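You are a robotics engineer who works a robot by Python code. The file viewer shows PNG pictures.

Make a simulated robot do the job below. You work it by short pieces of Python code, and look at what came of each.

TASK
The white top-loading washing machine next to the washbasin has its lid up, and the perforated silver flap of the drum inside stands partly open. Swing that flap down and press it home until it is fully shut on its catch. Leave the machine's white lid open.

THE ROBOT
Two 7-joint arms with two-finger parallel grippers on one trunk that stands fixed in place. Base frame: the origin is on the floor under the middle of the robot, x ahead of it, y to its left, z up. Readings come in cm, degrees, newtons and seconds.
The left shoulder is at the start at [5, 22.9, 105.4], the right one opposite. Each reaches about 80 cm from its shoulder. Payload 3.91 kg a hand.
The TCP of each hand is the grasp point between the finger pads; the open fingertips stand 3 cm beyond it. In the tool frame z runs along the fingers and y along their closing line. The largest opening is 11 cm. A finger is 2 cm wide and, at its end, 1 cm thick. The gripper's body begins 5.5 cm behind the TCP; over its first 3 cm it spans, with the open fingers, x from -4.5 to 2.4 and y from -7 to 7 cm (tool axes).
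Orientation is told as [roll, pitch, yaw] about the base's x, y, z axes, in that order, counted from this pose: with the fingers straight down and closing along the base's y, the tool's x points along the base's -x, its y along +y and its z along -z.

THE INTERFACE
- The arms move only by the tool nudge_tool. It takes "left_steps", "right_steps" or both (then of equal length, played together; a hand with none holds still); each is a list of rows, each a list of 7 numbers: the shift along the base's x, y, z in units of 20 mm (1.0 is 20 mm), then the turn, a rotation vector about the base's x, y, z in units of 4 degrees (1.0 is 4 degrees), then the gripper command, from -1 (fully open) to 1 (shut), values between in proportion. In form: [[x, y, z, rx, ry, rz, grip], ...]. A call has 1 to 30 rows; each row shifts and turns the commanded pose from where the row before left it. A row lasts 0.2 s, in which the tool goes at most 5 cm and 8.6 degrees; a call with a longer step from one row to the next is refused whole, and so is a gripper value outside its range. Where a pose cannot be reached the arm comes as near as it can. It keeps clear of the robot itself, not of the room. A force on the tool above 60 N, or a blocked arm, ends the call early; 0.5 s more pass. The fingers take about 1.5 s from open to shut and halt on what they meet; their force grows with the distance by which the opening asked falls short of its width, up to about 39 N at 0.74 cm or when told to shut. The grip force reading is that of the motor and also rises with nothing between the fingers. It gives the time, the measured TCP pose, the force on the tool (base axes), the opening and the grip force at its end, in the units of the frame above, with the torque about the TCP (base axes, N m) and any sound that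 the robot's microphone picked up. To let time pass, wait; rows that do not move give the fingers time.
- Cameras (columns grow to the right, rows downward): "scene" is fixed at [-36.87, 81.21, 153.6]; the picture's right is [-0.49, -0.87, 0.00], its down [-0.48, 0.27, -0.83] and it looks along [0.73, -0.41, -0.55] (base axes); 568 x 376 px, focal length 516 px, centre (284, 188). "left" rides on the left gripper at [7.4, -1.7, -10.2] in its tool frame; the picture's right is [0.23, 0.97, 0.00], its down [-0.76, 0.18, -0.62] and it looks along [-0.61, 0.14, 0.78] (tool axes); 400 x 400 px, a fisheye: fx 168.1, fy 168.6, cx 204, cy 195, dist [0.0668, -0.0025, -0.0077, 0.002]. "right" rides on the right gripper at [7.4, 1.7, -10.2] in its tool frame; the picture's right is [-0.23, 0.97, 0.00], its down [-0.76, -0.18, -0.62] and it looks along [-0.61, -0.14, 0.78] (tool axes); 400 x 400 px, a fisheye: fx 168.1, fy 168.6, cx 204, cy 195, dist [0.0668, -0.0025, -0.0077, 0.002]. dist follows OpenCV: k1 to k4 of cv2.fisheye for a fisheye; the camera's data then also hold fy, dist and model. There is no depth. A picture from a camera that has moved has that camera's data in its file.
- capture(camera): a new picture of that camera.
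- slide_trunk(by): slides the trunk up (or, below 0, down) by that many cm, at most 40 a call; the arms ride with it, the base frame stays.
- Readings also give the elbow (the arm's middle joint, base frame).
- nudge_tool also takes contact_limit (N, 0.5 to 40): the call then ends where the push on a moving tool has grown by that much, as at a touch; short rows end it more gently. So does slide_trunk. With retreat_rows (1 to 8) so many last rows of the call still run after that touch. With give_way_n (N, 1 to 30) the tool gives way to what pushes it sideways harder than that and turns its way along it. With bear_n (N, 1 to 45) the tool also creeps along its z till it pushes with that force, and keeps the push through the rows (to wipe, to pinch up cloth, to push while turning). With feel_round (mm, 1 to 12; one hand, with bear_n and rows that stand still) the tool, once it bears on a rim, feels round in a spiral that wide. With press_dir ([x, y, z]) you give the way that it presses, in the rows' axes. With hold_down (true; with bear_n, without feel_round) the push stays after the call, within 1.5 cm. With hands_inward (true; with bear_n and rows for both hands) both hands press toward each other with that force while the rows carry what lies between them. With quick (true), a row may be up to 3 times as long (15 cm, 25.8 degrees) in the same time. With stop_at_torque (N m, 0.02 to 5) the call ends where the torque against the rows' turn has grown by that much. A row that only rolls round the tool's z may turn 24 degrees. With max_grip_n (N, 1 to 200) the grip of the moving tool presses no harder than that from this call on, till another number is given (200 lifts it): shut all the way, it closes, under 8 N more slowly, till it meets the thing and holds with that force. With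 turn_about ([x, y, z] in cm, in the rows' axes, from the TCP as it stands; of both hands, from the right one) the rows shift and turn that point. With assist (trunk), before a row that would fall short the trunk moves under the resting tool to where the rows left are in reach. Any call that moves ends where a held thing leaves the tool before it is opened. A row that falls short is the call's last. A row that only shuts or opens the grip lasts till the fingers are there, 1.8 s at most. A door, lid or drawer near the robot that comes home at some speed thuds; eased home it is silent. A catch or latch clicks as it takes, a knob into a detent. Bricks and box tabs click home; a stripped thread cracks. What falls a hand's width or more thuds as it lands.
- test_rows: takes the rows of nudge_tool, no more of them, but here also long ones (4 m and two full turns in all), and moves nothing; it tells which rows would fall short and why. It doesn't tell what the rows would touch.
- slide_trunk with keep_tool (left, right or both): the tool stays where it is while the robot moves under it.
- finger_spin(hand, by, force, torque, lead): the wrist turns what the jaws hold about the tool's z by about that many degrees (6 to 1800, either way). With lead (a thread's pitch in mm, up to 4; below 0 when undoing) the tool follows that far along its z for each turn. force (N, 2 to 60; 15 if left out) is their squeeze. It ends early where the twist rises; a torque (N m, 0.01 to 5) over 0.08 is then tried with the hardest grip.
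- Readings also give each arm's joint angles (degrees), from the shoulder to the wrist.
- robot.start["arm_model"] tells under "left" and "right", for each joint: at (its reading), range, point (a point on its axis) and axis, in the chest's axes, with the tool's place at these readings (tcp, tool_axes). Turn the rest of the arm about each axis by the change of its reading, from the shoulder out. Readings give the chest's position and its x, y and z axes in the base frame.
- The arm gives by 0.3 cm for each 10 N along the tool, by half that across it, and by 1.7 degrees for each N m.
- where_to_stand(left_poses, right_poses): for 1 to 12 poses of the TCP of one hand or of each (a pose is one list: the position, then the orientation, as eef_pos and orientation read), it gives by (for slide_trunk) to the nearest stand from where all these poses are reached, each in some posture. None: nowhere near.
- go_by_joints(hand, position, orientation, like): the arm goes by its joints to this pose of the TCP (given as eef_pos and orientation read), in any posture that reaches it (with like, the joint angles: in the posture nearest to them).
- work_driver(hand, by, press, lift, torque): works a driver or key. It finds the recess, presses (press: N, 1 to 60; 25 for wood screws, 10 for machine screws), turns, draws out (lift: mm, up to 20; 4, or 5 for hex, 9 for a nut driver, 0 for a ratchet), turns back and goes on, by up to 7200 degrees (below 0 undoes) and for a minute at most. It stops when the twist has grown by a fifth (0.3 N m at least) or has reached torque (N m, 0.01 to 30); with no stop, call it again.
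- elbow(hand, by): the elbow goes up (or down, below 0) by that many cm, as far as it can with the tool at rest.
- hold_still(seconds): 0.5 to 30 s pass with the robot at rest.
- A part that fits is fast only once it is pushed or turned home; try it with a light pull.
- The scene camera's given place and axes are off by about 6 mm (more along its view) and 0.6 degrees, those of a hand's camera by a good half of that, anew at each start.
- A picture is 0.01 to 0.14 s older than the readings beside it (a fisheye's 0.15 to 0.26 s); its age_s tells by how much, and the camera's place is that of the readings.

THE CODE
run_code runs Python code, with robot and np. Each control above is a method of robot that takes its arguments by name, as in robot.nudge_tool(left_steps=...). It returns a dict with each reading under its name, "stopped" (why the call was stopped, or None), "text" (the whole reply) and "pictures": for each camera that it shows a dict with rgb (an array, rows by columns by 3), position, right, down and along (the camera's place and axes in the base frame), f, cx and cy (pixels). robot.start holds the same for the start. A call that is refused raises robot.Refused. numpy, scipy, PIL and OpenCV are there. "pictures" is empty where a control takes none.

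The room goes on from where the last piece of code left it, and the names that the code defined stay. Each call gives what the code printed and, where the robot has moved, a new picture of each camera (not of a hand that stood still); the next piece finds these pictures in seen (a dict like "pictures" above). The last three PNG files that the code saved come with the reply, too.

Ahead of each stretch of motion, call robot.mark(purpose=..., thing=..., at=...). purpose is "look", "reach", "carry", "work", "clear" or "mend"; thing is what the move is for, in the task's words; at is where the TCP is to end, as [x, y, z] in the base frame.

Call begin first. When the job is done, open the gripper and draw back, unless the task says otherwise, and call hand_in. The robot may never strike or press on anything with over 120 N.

Request:
begin()

```text
The code runs in /workdir/runs/start0.
time_s: 0.0
left_eef_pos: [30.2, 38.16, 106.92]
left_orientation: [0.0, -0.1, 0.2]
left_ft_force: [0.4, 0.8, -0.3]
left_moment: [0.0, 0.02, 0.03]
left_width: 11.02
left_grip_force: 0.1
left_joint angles: [14.6, 117.7, 9.3, 115.7, 125.5, -98.7, 27.4]
left_elbow: [3.12, 50.34, 120.23]
right_eef_pos: [41.09, 6.72, 100.96]
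right_orientation: [0.0, -0.1, 0.0]
right_ft_force: [-0.4, -0.2, -0.1]
right_moment: [-0.03, -0.05, -0.01]
right_width: 11.0
right_grip_force: 0.1
right_joint angles: [91.9, -2.1, -64.7, 81.1, 87.9, -115.2, 83.2]
right_elbow: [35.8, -20.01, 107.17]
trunk travel left (down, up): [-27.4, 22.9]
chest position: [0.01, -0.05, 105.39]
chest axes: [[1.0, 0.0, 0.0], [0.0, 1.0, 0.0], [0.0, 0.0, 1.0]]
at 0 s; pictures: scene, right, left
```

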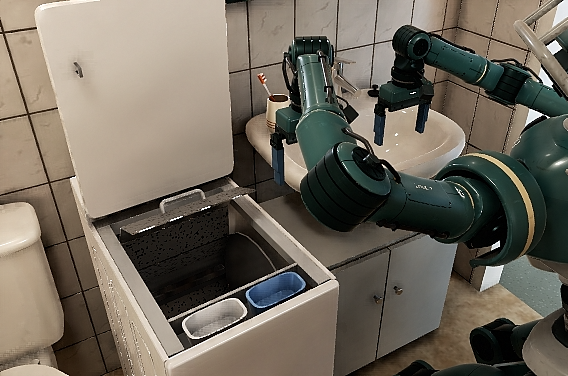

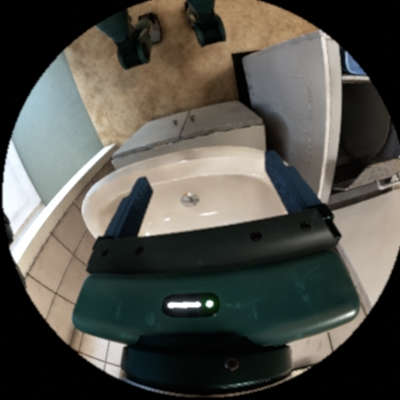

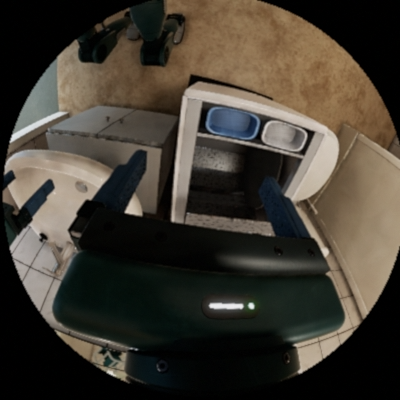

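```python
from PIL import Image
import cv2
P=robot.start['pictures']
for k,v in P.items():
    print(k,{a:b for a,b in v.items() if a!='rgb'})
im=Image.fromarray(P['scene']['rgb'])
im.crop((60,140,360,376)).resize((1500,1180),Image.LANCZOS).save('s.png')
Image.fromarray(P['left']['rgb']).crop((150,60,350,260)).resize((1200,1200),Image.LANCZOS).save('l.png')
Image.fromarray(P['right']['rgb']).crop((280,20,400,260)).resize((600,1200),Image.LANCZOS).save('r.png')
print(robot.start['arm_model'])
print(robot.start.keys())
```

```text
scene {'position': array([-36.87,  81.21, 153.6 ]), 'right': array([-0.4915, -0.8709,  0.    ]), 'down': array([-0.4801,  0.2709, -0.8344]), 'along': array([ 0.7266, -0.4101, -0.5512]), 'f': 516.5, 'cx': 284.0, 'cy': 188.0, 'age_s': 0.03}
right {'position': array([ 33.85,   8.46, 111.05]), 'right': array([ 2.289e-01,  9.735e-01, -6.000e-04]), 'down': array([ 0.7608, -0.1785,  0.624 ]), 'along': array([ 0.6073, -0.1434, -0.7814]), 'f': 168.1, 'cx': 204.0, 'cy': 195.0, 'fy': 168.6, 'dist': array([ 0.0668, -0.0025, -0.0077,  0.002 ]), 'model': 'fisheye', 'age_s': 0.214}
left {'position': array([ 22.92,  36.37, 117.03]), 'right': array([-2.294e-01,  9.734e-01, -7.000e-04]), 'down': array([0.761 , 0.1797, 0.6233]), 'along': array([ 0.6068,  0.1424, -0.782 ]), 'f': 168.1, 'cx': 204.0, 'cy': 195.0, 'fy': 168.6, 'dist': array([ 0.0668, -0.0025, -0.0077,  0.002 ]), 'model': 'fisheye', 'age_s': 0.213}
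{'left': {'at': [14.56, 117.73, 9.29, 115.71, 125.46, -98.68, 27.37], 'range': [[-66.0, 170.0], [-23.0, 147.0], [-147.0, 147.0], [2.0, 144.0], [-164.0, 164.0], [-115.0, 115.0], [-172.0, 172.0]], 'point': [[5.0, 16.46, 0.0], [5.0, 22.9, 0.0], [3.91, 31.13, 4.19], [3.21, 50.19, 14.74], [12.24, 47.38, 17.35], [30.17, 38.17, 20.47], [30.18, 38.16, 14.97]], 'axis': [[0.0, -1.0, 0.0], [0.9679, 0.0, 0.2514], [0.117, -0.8851, -0.4504], [0.3759, 0.4593, -0.8049], [-0.879, 0.4517, -0.1527], [-0.4571, -0.8894, -0.0002], [-0.0018, 0.0007, 1.0]], 'slides': [False, False, False, False, False, False, False], 'tcp': [30.2, 38.15, 1.47], 'tool_axes': [[-1.0, -0.003, -0.0018], [-0.003, 1.0, -0.0007], [0.0018, -0.0007, -1.0]]}, 'right': {'at': [91.95, -2.07, -64.75, 81.09, 87.93, -115.17, 83.16], 'range': [[-66.0, 170.0], [-23.0, 147.0], [-147.0, 147.0], [2.0, 144.0], [-164.0, 164.0], [-115.0, 115.0], [-172.0, 172.0]], 'point': [[5.0, -16.46, 0.0], [5.0, -22.9, 0.0], [14.29, -22.56, 0.32], [35.87, -19.97, 1.9], [38.89, -11.55, 5.92], [41.1, 6.78, 14.6], [41.1, 6.78, 9.1]], 'axis': [[0.0, -1.0, 0.0], [0.034, 0.0, -0.9994], [0.9988, 0.0362, 0.0339], [-0.0153, -0.4263, 0.9044], [0.108, 0.8986, 0.4254], [0.9928, -0.1195, 0.0004], [0.0004, 0.0001, -1.0]], 'slides': [False, False, False, False, False, False, False], 'tcp': [41.1, 6.78, -4.4], 'tool_axes': [[-1.0, 0.0004, -0.0004], [0.0004, 1.0, 0.0001], [0.0004, 0.0001, -1.0]]}}
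dict_keys(['stopped', 'text', 'time_s', 'left_eef_pos', 'left_orientation', 'left_ft_force', 'left_moment', 'left_width', 'left_grip_force', 'left_joint angles', 'left_elbow', 'right_eef_pos', 'right_orientation', 'right_ft_force', 'right_moment', 'right_width', 'right_grip_force', 'right_joint angles', 'right_elbow', 'trunk travel left (down, up)', 'chest position', 'chest axes', 'pictures', 'arm_model'])
at 0 s; pictures: s.png, l.png, r.png
```

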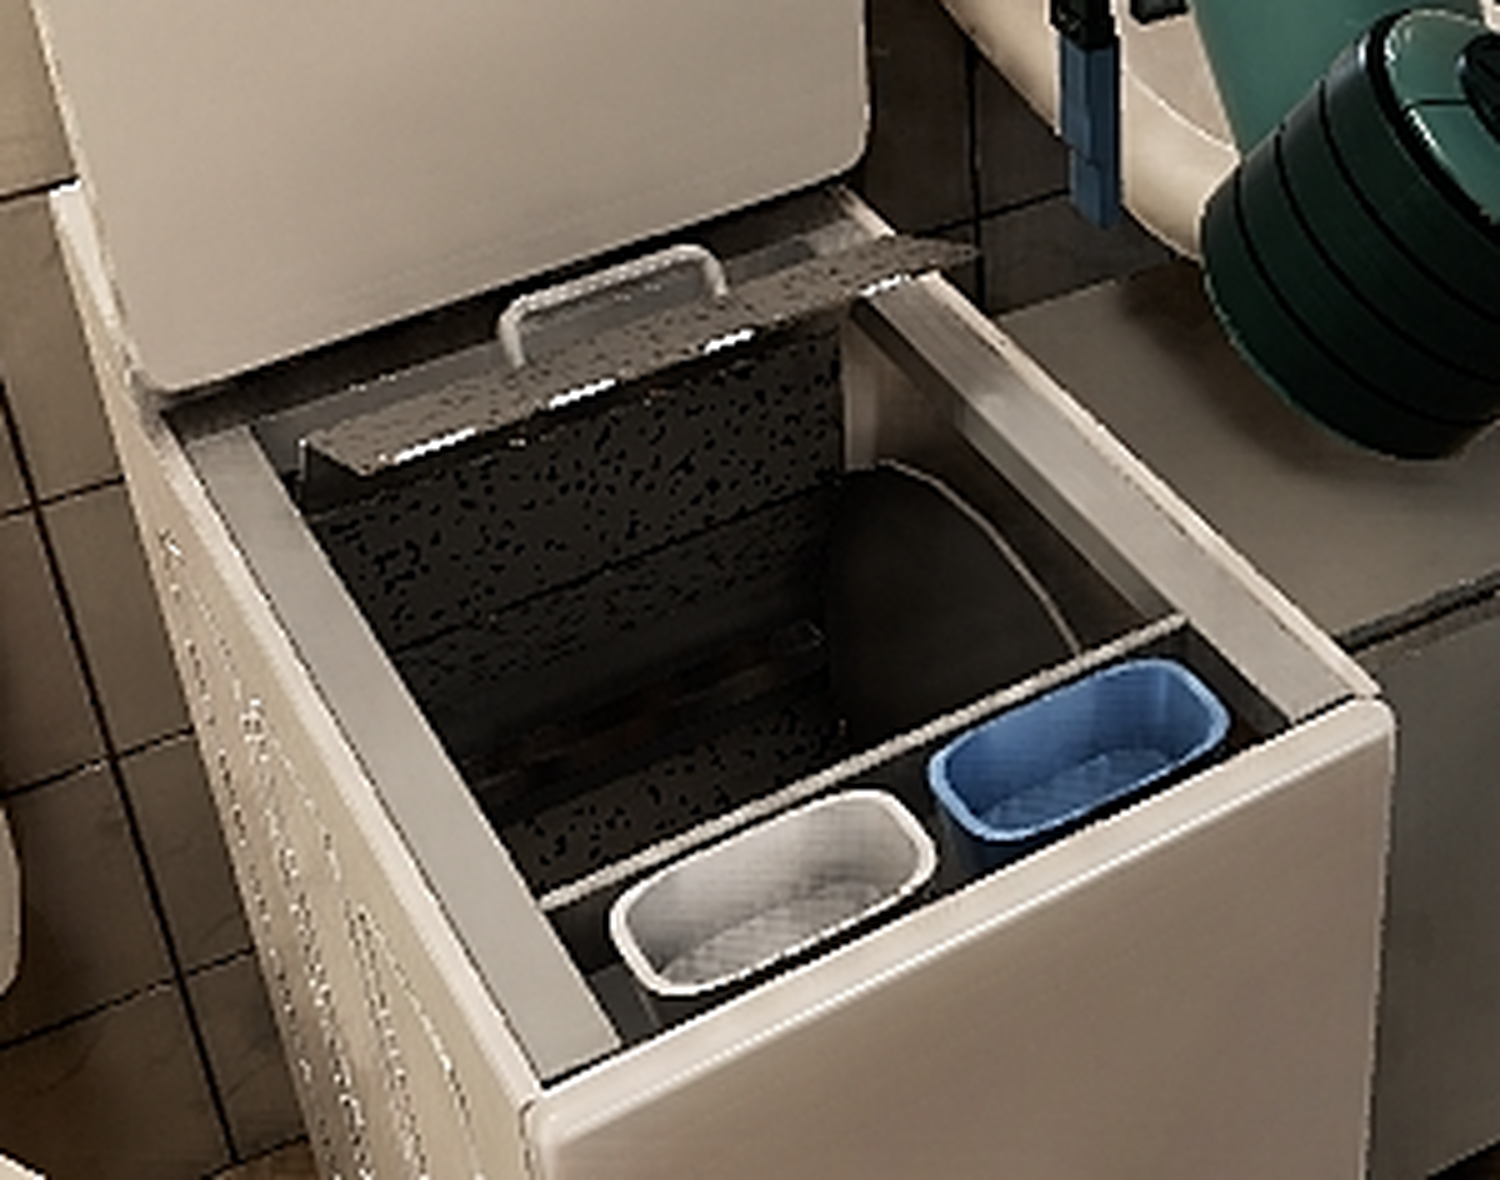

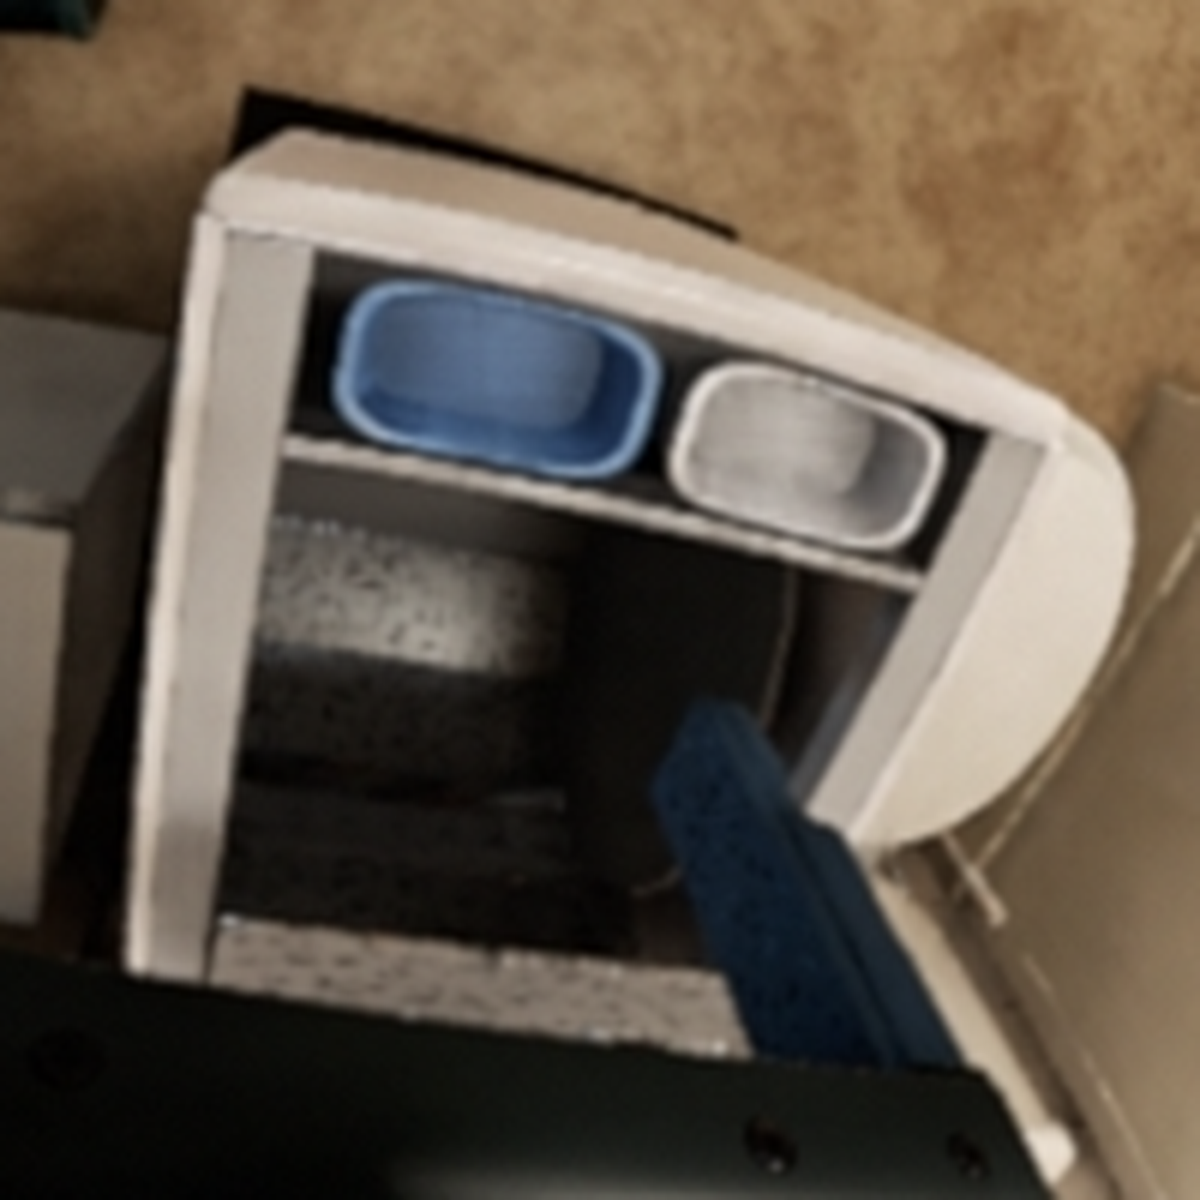

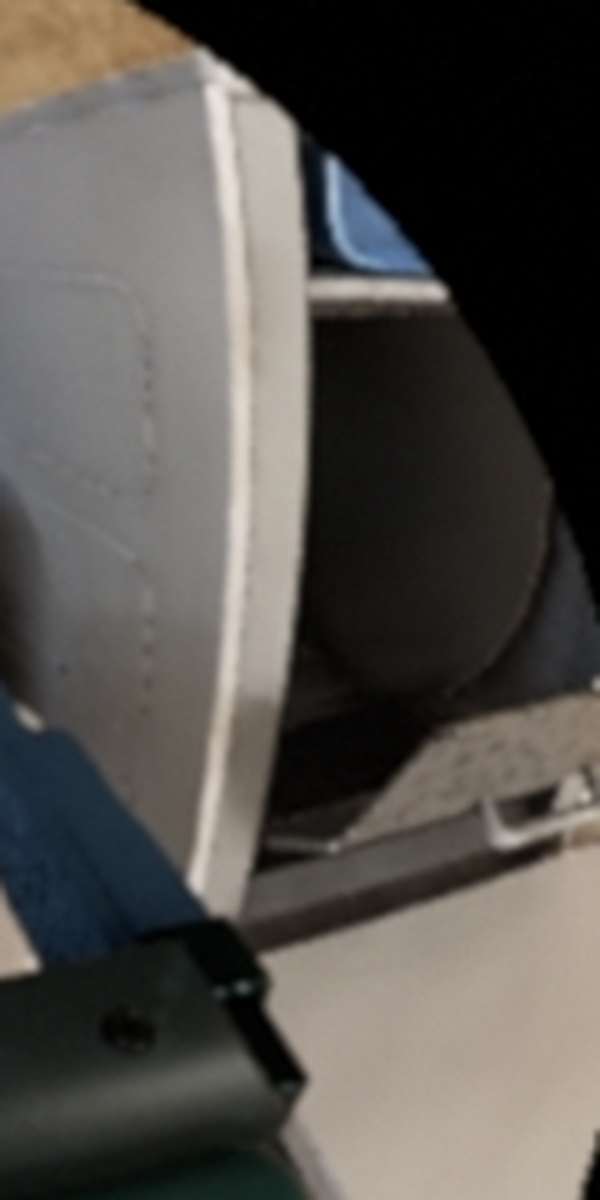

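```python
def ray(c,u,v):
    x=(u-c['cx'])/c['f']; y=(v-c['cy'])/c.get('fy',c['f'])
    if c.get('model')=='fisheye':
        rd=np.hypot(x,y); k=c['dist']; th=rd
        for i in range(30):
            f=th*(1+k[0]*th**2+k[1]*th**4+k[2]*th**6+k[3]*th**8)-rd
            df=1+3*k[0]*th**2+5*k[1]*th**4+7*k[2]*th**6+9*k[3]*th**8
            th-=f/df
        s=np.sin(th)/max(rd,1e-9); d=np.array([x*s,y*s,np.cos(th)])
    else:
        d=np.array([x,y,1.]); d/=np.linalg.norm(d)
    return np.array(c['position']), d[0]*np.array(c['right'])+d[1]*np.array(c['down'])+d[2]*np.array(c['along'])
def proj(c,p):
    q=np.array(p,float)-c['position']
    x,y,z=q@c['right'],q@c['down'],q@c['along']
    if c.get('model')=='fisheye':
        r=np.hypot(x,y); th=np.arctan2(r,z); k=c['dist']
        rd=th*(1+k[0]*th**2+k[1]*th**4+k[2]*th**6+k[3]*th**8)
        return np.array([c['cx']+c['f']*rd*x/r, c['cy']+c['fy']*rd*y/r])
    return np.array([c['cx']+c['f']*x/z,c['cy']+c['f']*y/z])
def tri(*rs):
    A=np.zeros((3,3));b=np.zeros(3)
    for o,d in rs:
        M=np.eye(3)-np.outer(d,d);A+=M;b+=M@o
    p=np.linalg.solve(A,b)
    return p.round(2),[round(float(np.linalg.norm(np.cross(p-o,d))),2) for o,d in rs]
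def hit(r,ax,val):
    o,d=r; return (o+d*(val-o[ax])/d[ax]).round(2)
S=lambda u,v: ray(P['scene'],60+u/5-.5,140+v/5-.5)
L=lambda u,v: ray(P['left'],150+u/6-.5,60+v/6-.5)
R=lambda u,v: ray(P['right'],280+u/5-.5,20+v/5-.5)
print('FR inner',tri(S(1292,727),L(316,248)))
print('FL inner',tri(S(622,1047),L(988,428)))
print('FR',tri(S(1378,697),L(203,212),R(207,85)))
print('FL',tri(S(530,1095),L(1062,445)))
print('div R',tri(S(1185,618),L(285,447),R(308,295)))
print('div L',tri(S(540,903),L(925,580)))
print('flap R tip',tri(S(978,252),L(220,918),R(437,733)))
print('flap R bend',tri(S(900,235),R(335,848)))
print('handle R foot',tri(S(720,295),R(487,800)))
print('handle R top',tri(S(700,250),R(500,840)))
```

```text
FR inner (array([27.66, 36.95, 78.17]), [0.17, 0.17])
FL inner (array([26.01, 66.55, 77.77]), [0.03, 0.03])
FR (array([27.62, 32.57, 77.59]), [0.18, 0.29, 0.2])
FL (array([25.16, 70.24, 78.38]), [0.07, 0.07])
div R (array([36.01, 37.28, 77.58]), [0.32, 0.43, 0.3])
div L (array([33.5 , 66.97, 78.28]), [0.03, 0.03])
flap R tip (array([52.19, 38.58, 87.77]), [0.19, 0.23, 0.1])
flap R bend (array([61.17, 38.49, 83.86]), [0.08, 0.08])
handle R foot (array([59.51, 48.57, 84.68]), [0.08, 0.08])
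handle R top (array([60.99, 48.79, 86.36]), [0.01, 0.02])
at 0 s; pictures: none, as the robot has not moved
```

```python
def avg(cam,n=6):
    a=[robot.capture(camera=cam)['pictures'][cam] for i in range(n)]
    c=dict(a[0]); c['rgb']=np.mean([x['rgb'].astype(float) for x in a],0); return c
def show(c,box,sc,name,g=0.5,pts=None,lines=None):
    a=(255*(np.clip(c['rgb'],0,255)/255.)**g).astype(np.uint8)
    im=np.array(Image.fromarray(a).crop(box).resize(((box[2]-box[0])*sc,(box[3]-box[1])*sc),Image.BICUBIC))
    f=lambda p: tuple(int(round(t)) for t in (proj(c,p)+.5-np.array(box[:2]))*sc)
    for p in (pts or []): cv2.circle(im,f(p),4,(255,0,0),1)
    for ln in (lines or []):
        for a_,b_ in zip(ln[:-1],ln[1:]):
            for t in np.linspace(0,1,10)[:-1]:
                cv2.line(im,f(np.array(a_)*(1-t)+np.array(b_)*t),f(np.array(a_)*(1-t-1/9)+np.array(b_)*(t+1/9)),(0,255,0),1)
    Image.fromarray(im).save(name)
A={k:avg(k) for k in ['scene','left','right']}
show(A['scene'],(105,170,305,330),8,'s.png')
show(A['right'],(310,60,400,220),9,'r.png')
show(A['left'],(165,115,315,245),9,'l.png')
```

```text
at 0 s; pictures: s.png, r.png, l.png
```

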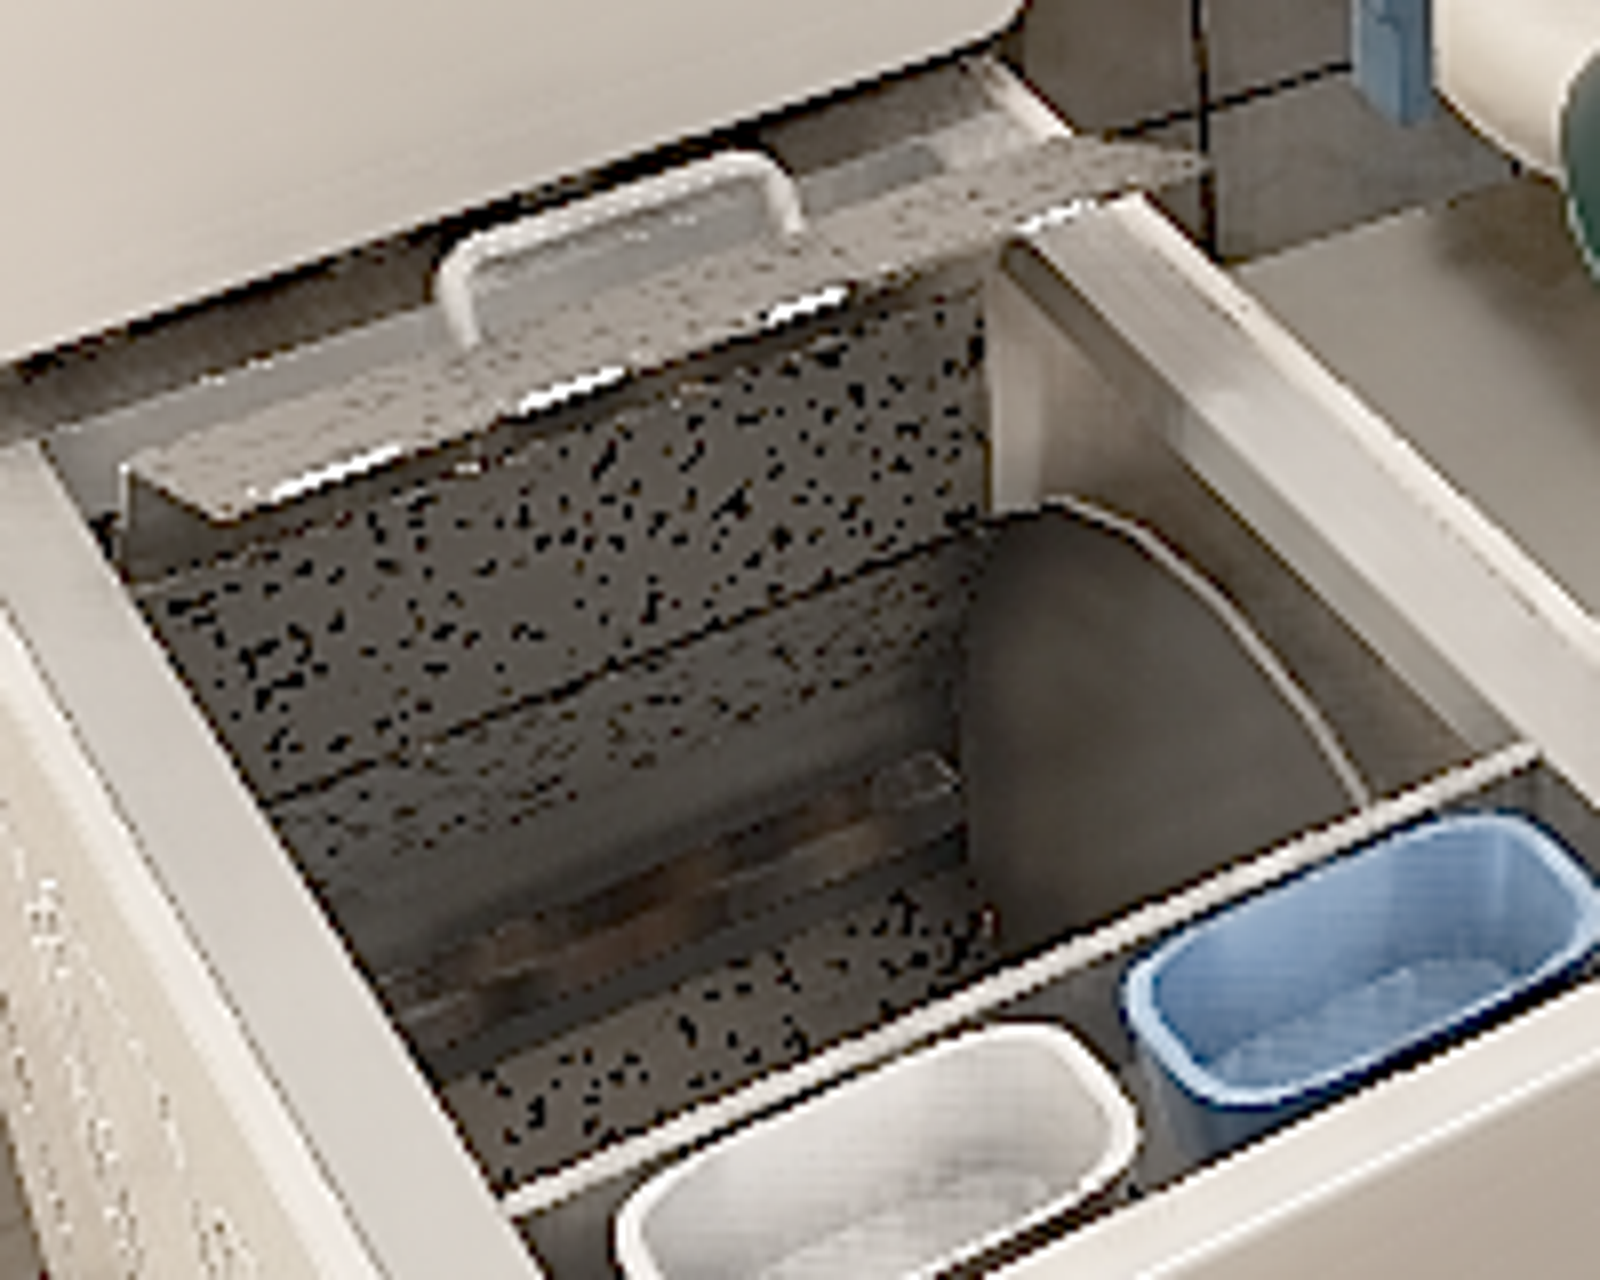

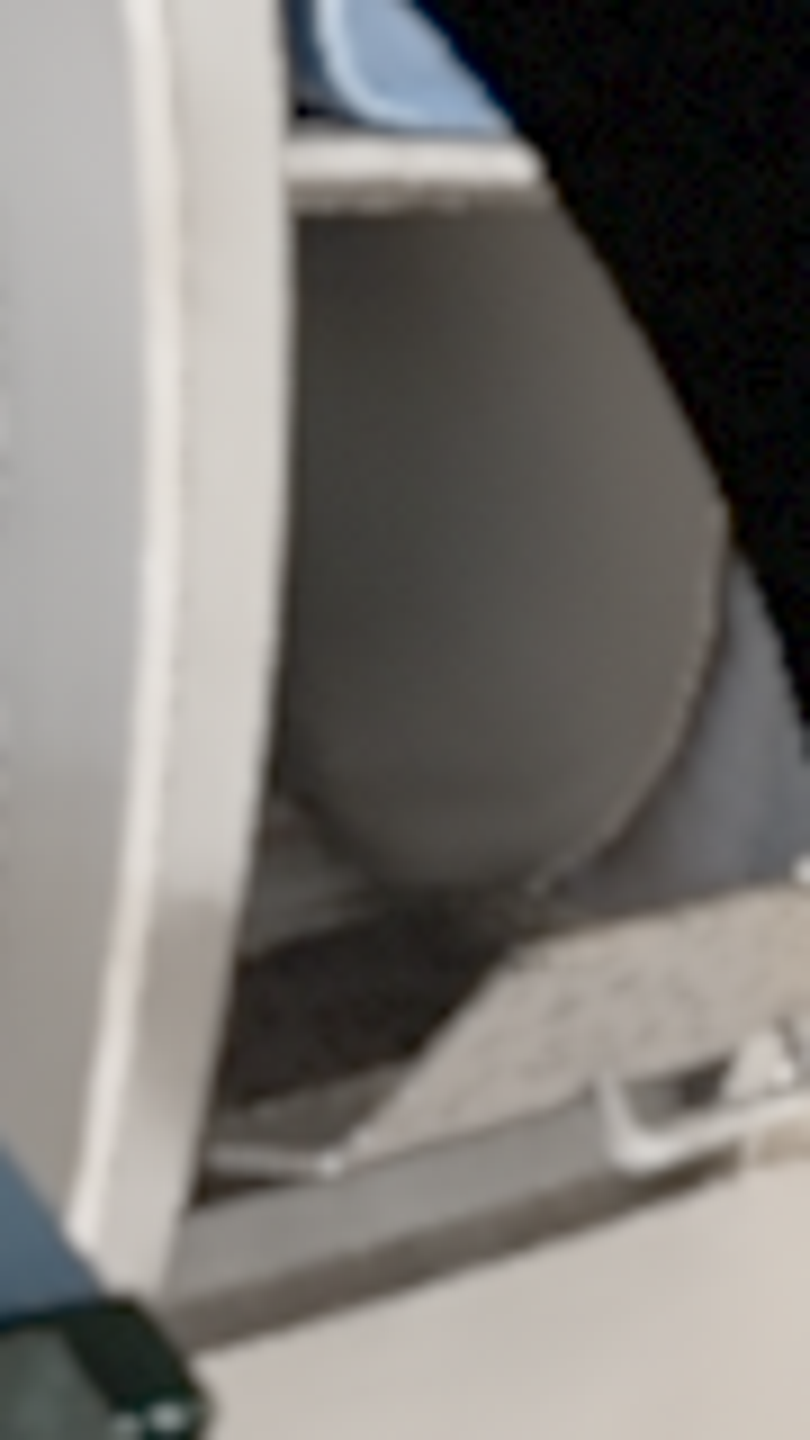

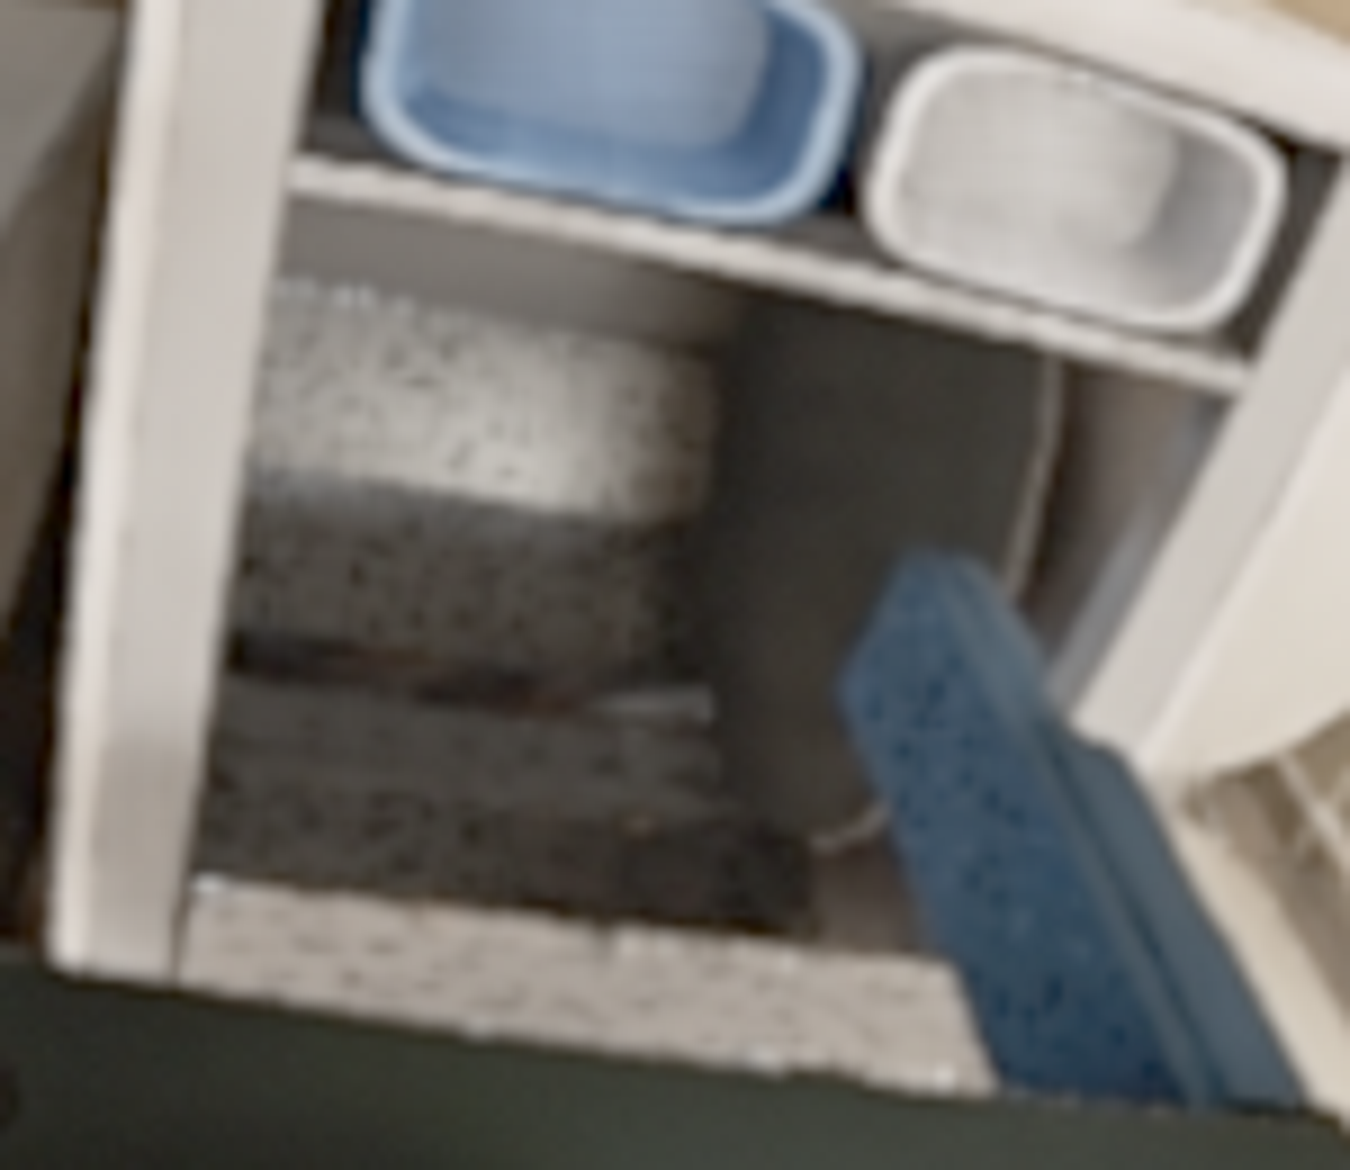

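```python
S2=lambda u,v: ray(P['scene'],105+u/8-.5,170+v/8-.5)
R2=lambda u,v: ray(P['right'],310+u/9-.5,60+v/9-.5)
L2=lambda u,v: ray(P['left'],165+u/9-.5,115+v/9-.5)
def yaw(a,b,z):
    p,q=hit(a,2,z),hit(b,2,z); d=q-p; return p,q,round(np.degrees(np.arctan2(d[1],d[0])),2)
print(yaw(S(1292,727),S(622,1047),78))
print(yaw(S(1185,618),S(540,903),78))
print(yaw(S2(1210,160),S2(225,520),87.7))
print(yaw(S(622,1047),S(248,428),78))
print(yaw(S(1378,697),S(840,190),78))
print(yaw(L(316,248),L(988,428),78))
print(yaw(L(316,248),L(208,985),78))
psi=np.radians(3.7)
U=np.array([np.cos(psi),np.sin(psi),0]);W=np.array([-np.sin(psi),np.cos(psi),0]);Z=np.array([0,0,1.])
def tw(p): return np.array([p@U,p@W,p[2]]).round(2)
def fw(u,w,z): return u*U+w*W+z*Z
def hw(r,w):
    o,d=r; return tw(o+d*(w-o@W)/(d@W))
for n,rs in dict(tip=(S2(1210,160),L2(198,880),R2(510,950)),bend=(S2(1090,140),R2(335,1165)),hfoot=(S2(797,232),R2(605,1075)),
   discLback=(L2(815,845),R2(535,885)),FRin=(S(1292,727),L(316,248)),FLin=(S(622,1047),L(988,428)),divR=(S(1185,618),L(285,447)),divL=(S(540,903),L(925,580))).items():
    p,e=tri(*rs);print(n,p,tw(p),e)
```

```text
(array([27.68, 36.73, 78.  ]), array([25.79, 66.58, 78.  ]), np.float64(93.62))
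(array([35.62, 37.17, 78.  ]), array([33.79, 66.93, 78.  ]), np.float64(93.52))
(array([52.65, 38.16, 87.7 ]), array([50.19, 67.48, 87.7 ]), np.float64(94.8))
(array([25.79, 66.58, 78.  ]), array([69.34, 69.37, 78.  ]), np.float64(3.67))
(array([27.41, 32.63, 78.  ]), array([74.94, 35.88, 78.  ]), np.float64(3.91))
(array([27.8 , 37.08, 78.  ]), array([26.01, 66.4 , 78.  ]), np.float64(93.49))
(array([27.8 , 37.08, 78.  ]), array([67.18, 39.67, 78.  ]), np.float64(3.76))
tip [52.08 38.51 87.75] [54.46 35.07 87.75] [0.34, 0.32, 0.23]
bend [60.88 38.34 83.95] [63.23 34.33 83.95] [0.2, 0.2]
hfoot [59.37 48.45 84.67] [62.37 44.52 84.67] [0.03, 0.03]
discLback [68.08 71.08 62.09] [72.53 66.54 62.09] [0.22, 0.22]
FRin [27.66 36.95 78.17] [29.99 35.09 78.17] [0.17, 0.17]
FLin [26.01 66.55 77.77] [30.25 64.73 77.77] [0.03, 0.03]
divR [35.37 37.51 78.43] [37.72 35.15 78.43] [0.17, 0.17]
divL [33.5  66.97 78.28] [37.75 64.67 78.28] [0.03, 0.03]
at 0 s; pictures: none, as the robot has not moved
```

```python
wc=49.9
for h in [13.8,14.2,14.5,14.8]:
    print(h)
    for n,a,b in [('tip',S2(1210,160),S2(225,518)),('bend',S2(1090,140),S2(125,465))]:
        print(' ',n,hw(a,wc-h),hw(b,wc+h))
    print('  tipL',hw(L2(198,880),wc-h),'tipR',hw(R2(510,950),wc-h),'bendR',hw(R2(335,1165),wc-h),hw(R2(205,1155),wc-h))
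    print('  bend2',hw(S2(985,280),wc-h),hw(S2(122,590),wc+h))
    print('  hinge',hw(S2(992,515),wc-h), 'L',hw(L2(815,845),wc+h),'R',hw(R2(535,885),wc+h))
    print('  disc',[hw(S2(*q),wc-h)[[0,2]].tolist() for q in [(1050,503),(1110,520),(1170,560),(1230,620),(1290,695),(1340,765),(1360,805)]])
    print('  discL',[hw(L2(*q),wc+h)[[0,2]].tolist() for q in [(815,845),(875,815),(1010,580),(1035,490),(1048,420),(1048,360)]])
    print('  discR',[hw(R2(*q),wc+h)[[0,2]].tolist() for q in [(535,885),(610,830),(680,730),(712,630),(722,520)]])
for h in [4.5,5,5.5]:
    print('handle',h,hw(S2(797,232),wc-h),hw(S2(470,345),wc+h),hw(S2(765,160),wc-h),hw(S2(440,265),wc+h))
print('lid bottom', hit(S(160,392),2,80),hit(S(865,170),2,80))
print('back of opening',tw(hit(S(248,428),2,78)),tw(hit(R2(185,1215),2,78)),tw(hit(R2(165,1315),2,78)))
SS=lambda u,v: ray(P['scene'],u,v)
print('lid left edge',[hw(SS(*q),68.5) for q in [(88,215),(62,110),(36,5)]])
print('lid right edge',[hw(SS(*q),31.3) for q in [(233,170),(229,80),(225,5)]])
```

```text
13.8
  tip [52.49 36.1  89.62] [56.19 63.7  86.42]
  bend [59.67 36.1  86.33] [67.04 63.7  81.1 ]
  tipL [94.95 36.1  46.7 ] tipR [55.26 36.1  86.6 ] bendR [65.18 36.1  82.41] [69.49 36.1  76.32]
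  bend2 [67.53 36.1  76.6 ] [71.43 63.7  73.47]
  hinge [68.33 36.1  66.42] L [68.13 63.7  66.87] R [70.89 63.7  64.53]
  disc [[63.89, 69.87], [59.74, 71.94], [55.89, 72.94], [52.28, 73.09], [48.83, 72.62], [46.06, 71.96], [44.97, 71.22]]
  discL [[68.13, 66.87], [63.02, 70.42], [49.88, 71.85], [46.55, 70.82], [44.2, 69.67], [42.54, 67.98]]
  discR [[70.89, 64.53], [66.29, 68.01], [60.56, 70.47], [56.13, 71.07], [51.93, 70.69]]
14.2
  tip [53.2  35.7  89.08] [54.41 64.1  87.79]
  bend [60.44 35.7  85.76] [65.04 64.1  82.57]
  tipL [73.24 35.7  68.6 ] tipR [54.98 35.7  86.93] bendR [64.76 35.7  82.79] [69.01 35.7  76.79]
  bend2 [68.37 35.7  75.95] [69.34 64.1  75.09]
  hinge [69.17 35.7  65.68] L [68.73 64.1  66.18] R [71.14 64.1  64.21]
  disc [[64.7, 69.16], [60.51, 71.25], [56.63, 72.26], [52.99, 72.4], [49.51, 71.94], [46.71, 71.27], [45.62, 70.52]]
  discL [[68.73, 66.18], [63.54, 69.78], [50.23, 71.23], [46.84, 70.18], [44.46, 69.01], [42.78, 67.3]]
  discR [[71.14, 64.21], [66.51, 67.71], [60.75, 70.19], [56.28, 70.79], [52.05, 70.41]]
14.5
  tip [53.73 35.4  88.67] [53.07 64.4  88.81]
  bend [61.02 35.4  85.34] [63.54 64.4  83.67]
  tipL [56.96 35.4  85.02] tipR [54.77 35.4  87.18] bendR [64.45 35.4  83.08] [68.66 35.4  77.14]
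  bend2 [68.99 35.4  75.46] [67.77 64.4  76.31]
  hinge [69.8  35.4  65.13] L [69.17 64.4  65.66] R [71.33 64.4  63.97]
  disc [[65.3, 68.63], [61.09, 70.73], [57.19, 71.75], [53.52, 71.89], [50.02, 71.43], [47.2, 70.75], [46.11, 70.0]]
  discL [[69.17, 65.66], [63.94, 69.29], [50.48, 70.76], [47.07, 69.7], [44.66, 68.52], [42.96, 66.79]]
  discR [[71.33, 63.97], [66.68, 67.49], [60.88, 69.98], [56.4, 70.58], [52.14, 70.2]]
14.8
  tip [54.26 35.1  88.27] [51.74 64.7  89.83]
  bend [61.6  35.1  84.91] [62.04 64.7  84.78]
  tipL [ 40.68  35.1  101.44] tipR [54.56 35.1  87.42] bendR [64.14 35.1  83.37] [68.31 35.1  77.49]
  bend2 [69.62 35.1  74.97] [66.21 64.7  77.53]
  hinge [70.44 35.1  64.57] L [69.62 64.7  65.14] R [71.52 64.7  63.72]
  disc [[65.91, 68.1], [61.67, 70.22], [57.74, 71.24], [54.05, 71.38], [50.53, 70.91], [47.7, 70.23], [46.59, 69.48]]
  discL [[69.62, 65.14], [64.33, 68.81], [50.74, 70.29], [47.29, 69.22], [44.86, 68.03], [43.14, 66.28]]
  discR [[71.52, 63.72], [66.84, 67.27], [61.02, 69.77], [56.51, 70.37], [52.23, 69.99]]
handle 4.5 [60.24 45.4  86.2 ] [63.34 54.4  83.88] [62.05 45.4  87.67] [64.96 54.4  85.72]
handle 5 [61.44 44.9  85.32] [61.71 54.9  85.09] [63.28 44.9  86.81] [63.3  54.9  86.89]
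handle 5.5 [62.65 44.4  84.43] [60.07 55.4  86.29] [64.51 44.4  85.94] [61.63 55.4  88.06]
lid bottom [71.41 72.64 80.  ] [73.17 35.07 80.  ]
back of opening [73.67 64.75 78.  ] [70.25 34.38 78.  ] [74.97 34.56 78.  ]
lid left edge [array([75.76, 68.5 , 81.23]), array([ 74.07,  68.5 , 108.84]), array([ 72.78,  68.5 , 129.89])]
lid right edge [array([72.79, 31.3 , 82.72]), array([ 71.89,  31.3 , 107.93]), array([ 71.59,  31.3 , 125.09])]
at 0 s; pictures: none, as the robot has not moved
```

```python
from scipy.spatial.transform import Rotation as Rot
H=np.array([69.7,65.4])
prof=np.array([[69.7,65.4],[68.4,75.9],[62.8,84.2],[53.9,88.2]])
def rot(p,deg):
    a=np.radians(deg);M=np.array([[np.cos(a),-np.sin(a)],[np.sin(a),np.cos(a)]]);return (np.array(p)-H)@M.T+H
print(rot(prof,55).round(1), rot([63.3,86.9],55))
def flap(deg): 
    q=rot(prof,deg); return [[fw(u,w,z) for u,z in q] for w in (35.4,64.4)]+[[fw(u,35.4,z),fw(u,64.4,z)] for u,z in q]
show(A['scene'],(105,170,305,330),6,'s.png',lines=flap(0)+flap(55))
show(A['scene'],(260,15,460,195),6,'g.png',g=.6)
def rows_to(pts,start,grip,rv=(0,0,0),fr=None):
    pts=np.array(pts);d=np.diff(np.vstack([start,pts]),axis=0)/2
    n=len(d); fr=np.diff(np.r_[0,fr]) if fr is not None else np.ones(n)/n
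    g=np.broadcast_to(grip,n)
    return [[*map(float,d[i]),*map(float,np.array(rv)*fr[i]/4),float(g[i])] for i in range(n)]
ease=lambda n:(1-np.cos(np.pi*np.arange(1,n+1)/n))/2
p0=np.array(robot.start['left_eef_pos'])
C=np.array([58.6,86.1]); wp=48.5
pre=fw(C[0],wp,C[1]+3+3.5)
s=ease(12)
path=[p0+(pre-p0)*np.array([t,t,t**1.6]) for t in s]
r1=rows_to(path,p0,np.clip(np.linspace(-.7,2,12),-1,1),(0,0,3.5),s)
arc=[fw(rot(C,a)[0],wp,rot(C,a)[1]+3.5) for a in np.linspace(0,58,12)]
print(pre,arc[-1])
print(robot.test_rows(left_steps=r1+rows_to(arc,pre,1))['text'])
```

```text
[[69.7 65.4]
 [60.4 70.4]
 [50.3 70.5]
 [42.  65.5]] [48.41734186 72.4893203 ]
[55.34803828 52.18050075 92.6       ] [43.03705325 51.38438506 70.4559949 ]
every row is in reach
at 0 s; pictures: scene, s.png, g.png
```

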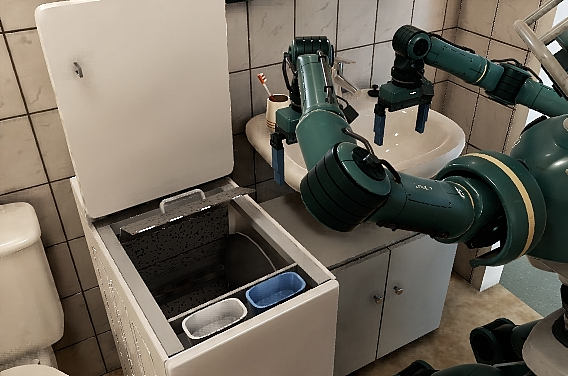

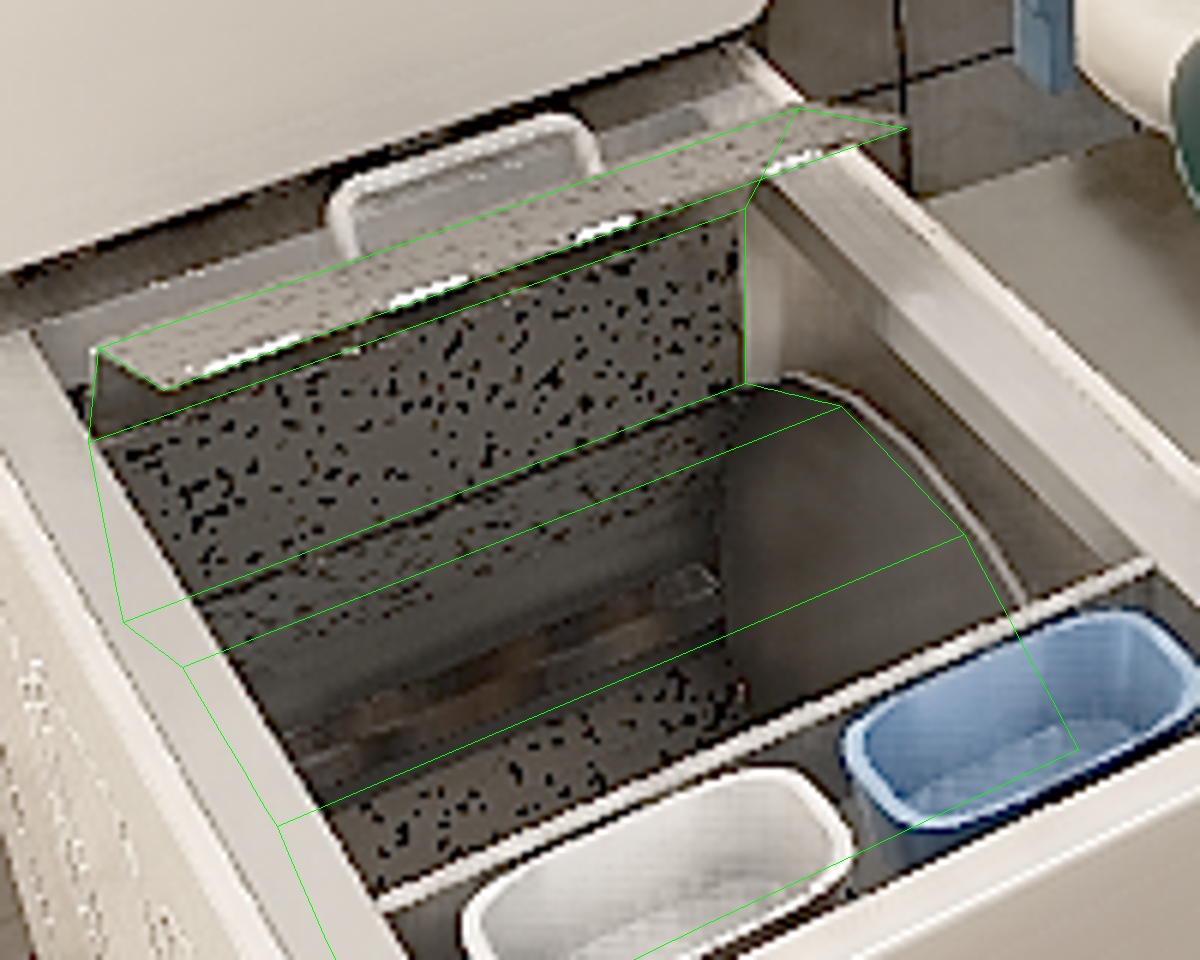

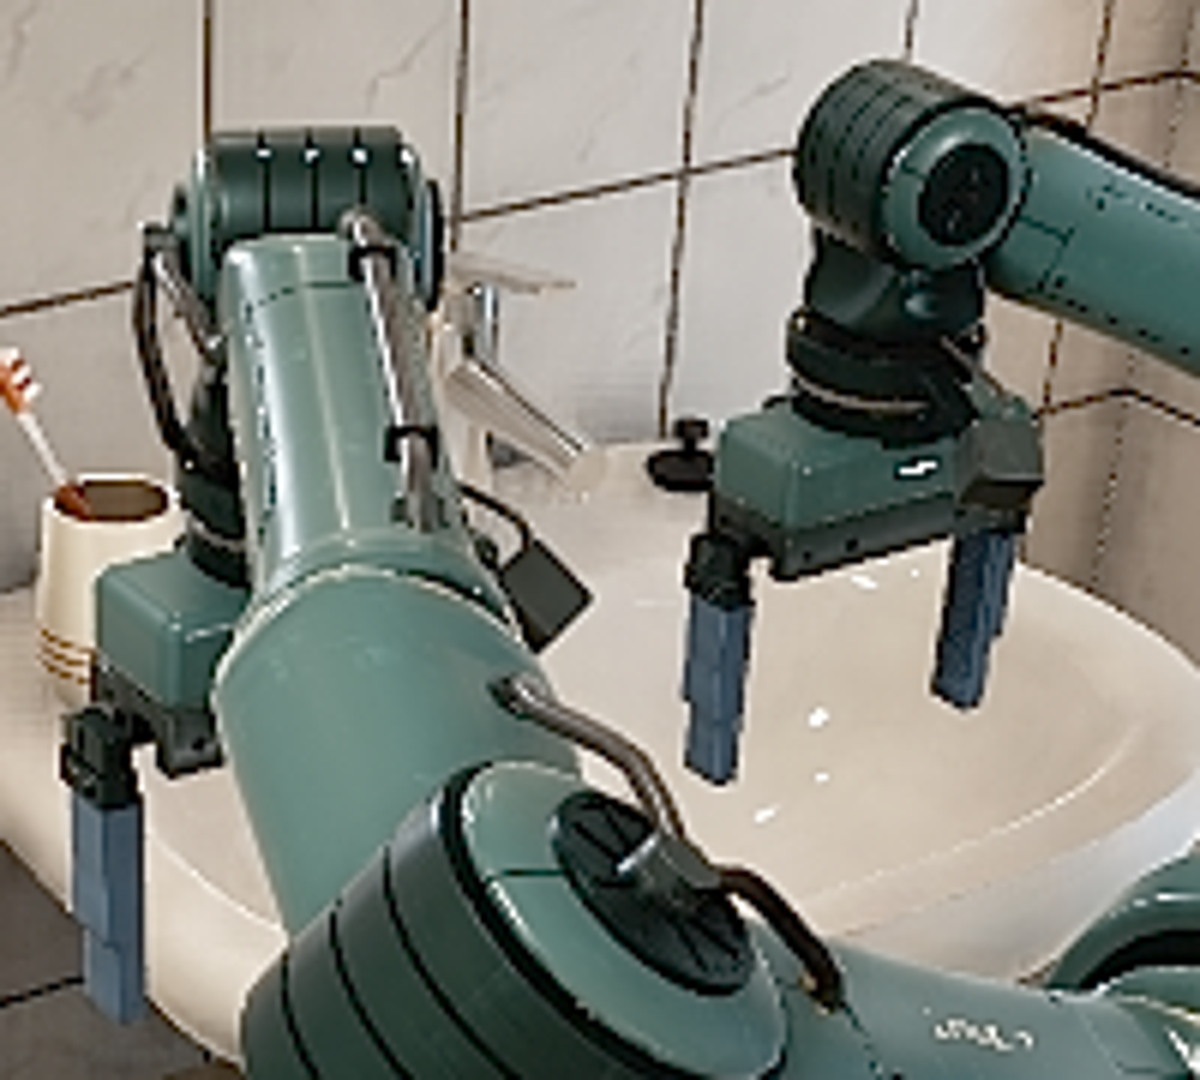

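```python
robot.mark(purpose="reach",thing="perforated silver drum flap",at=[float(x) for x in pre.round(1)])
r=robot.nudge_tool(left_steps=r1)
print(r['text'])
B={k:avg(k,4) for k in ['scene','left']}
tcp=np.array(r['left_eef_pos'])
show(B['scene'],(105,120,305,300),6,'s.png',g=.6,pts=[tcp,tcp-3*Z])
show(B['left'],(40,0,400,260),4,'l.png',g=.6,lines=flap(0)+flap(55),pts=[tcp-3*Z])
```

```text
time_s: 2.9
left_eef_pos: [55.34, 52.12, 92.32]
left_orientation: [0.0, -0.2, 3.3]
left_ft_force: [-0.4, 0.5, 0.2]
left_moment: [0.0, 0.08, 0.01]
left_width: 0.0
left_grip_force: 28.9
left_joint angles: [-62.9, 137.6, 30.9, 41.6, 133.2, -81.1, -11.4]
left_elbow: [26.58, 42.94, 114.54]
right_eef_pos: [41.1, 6.72, 100.96]
right_orientation: [0.0, -0.1, 0.0]
right_ft_force: [0.4, 0.0, 0.2]
right_moment: [0.01, 0.0, 0.01]
right_width: 11.0
right_grip_force: 0.0
right_joint angles: [92.0, -2.1, -64.7, 81.1, 87.9, -115.2, 83.2]
right_elbow: [35.8, -20.01, 107.17]
left joints allow a turn about the tool's z of: [160.0, -190.0]
trunk travel left (down, up): [-27.4, 22.9]
chest position: [0.01, -0.05, 105.39]
chest axes: [[1.0, 0.0, 0.0], [0.0, 1.0, -0.0001], [0.0, 0.0001, 1.0]]
at 3 s; pictures: scene, left, s.png, l.png
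```

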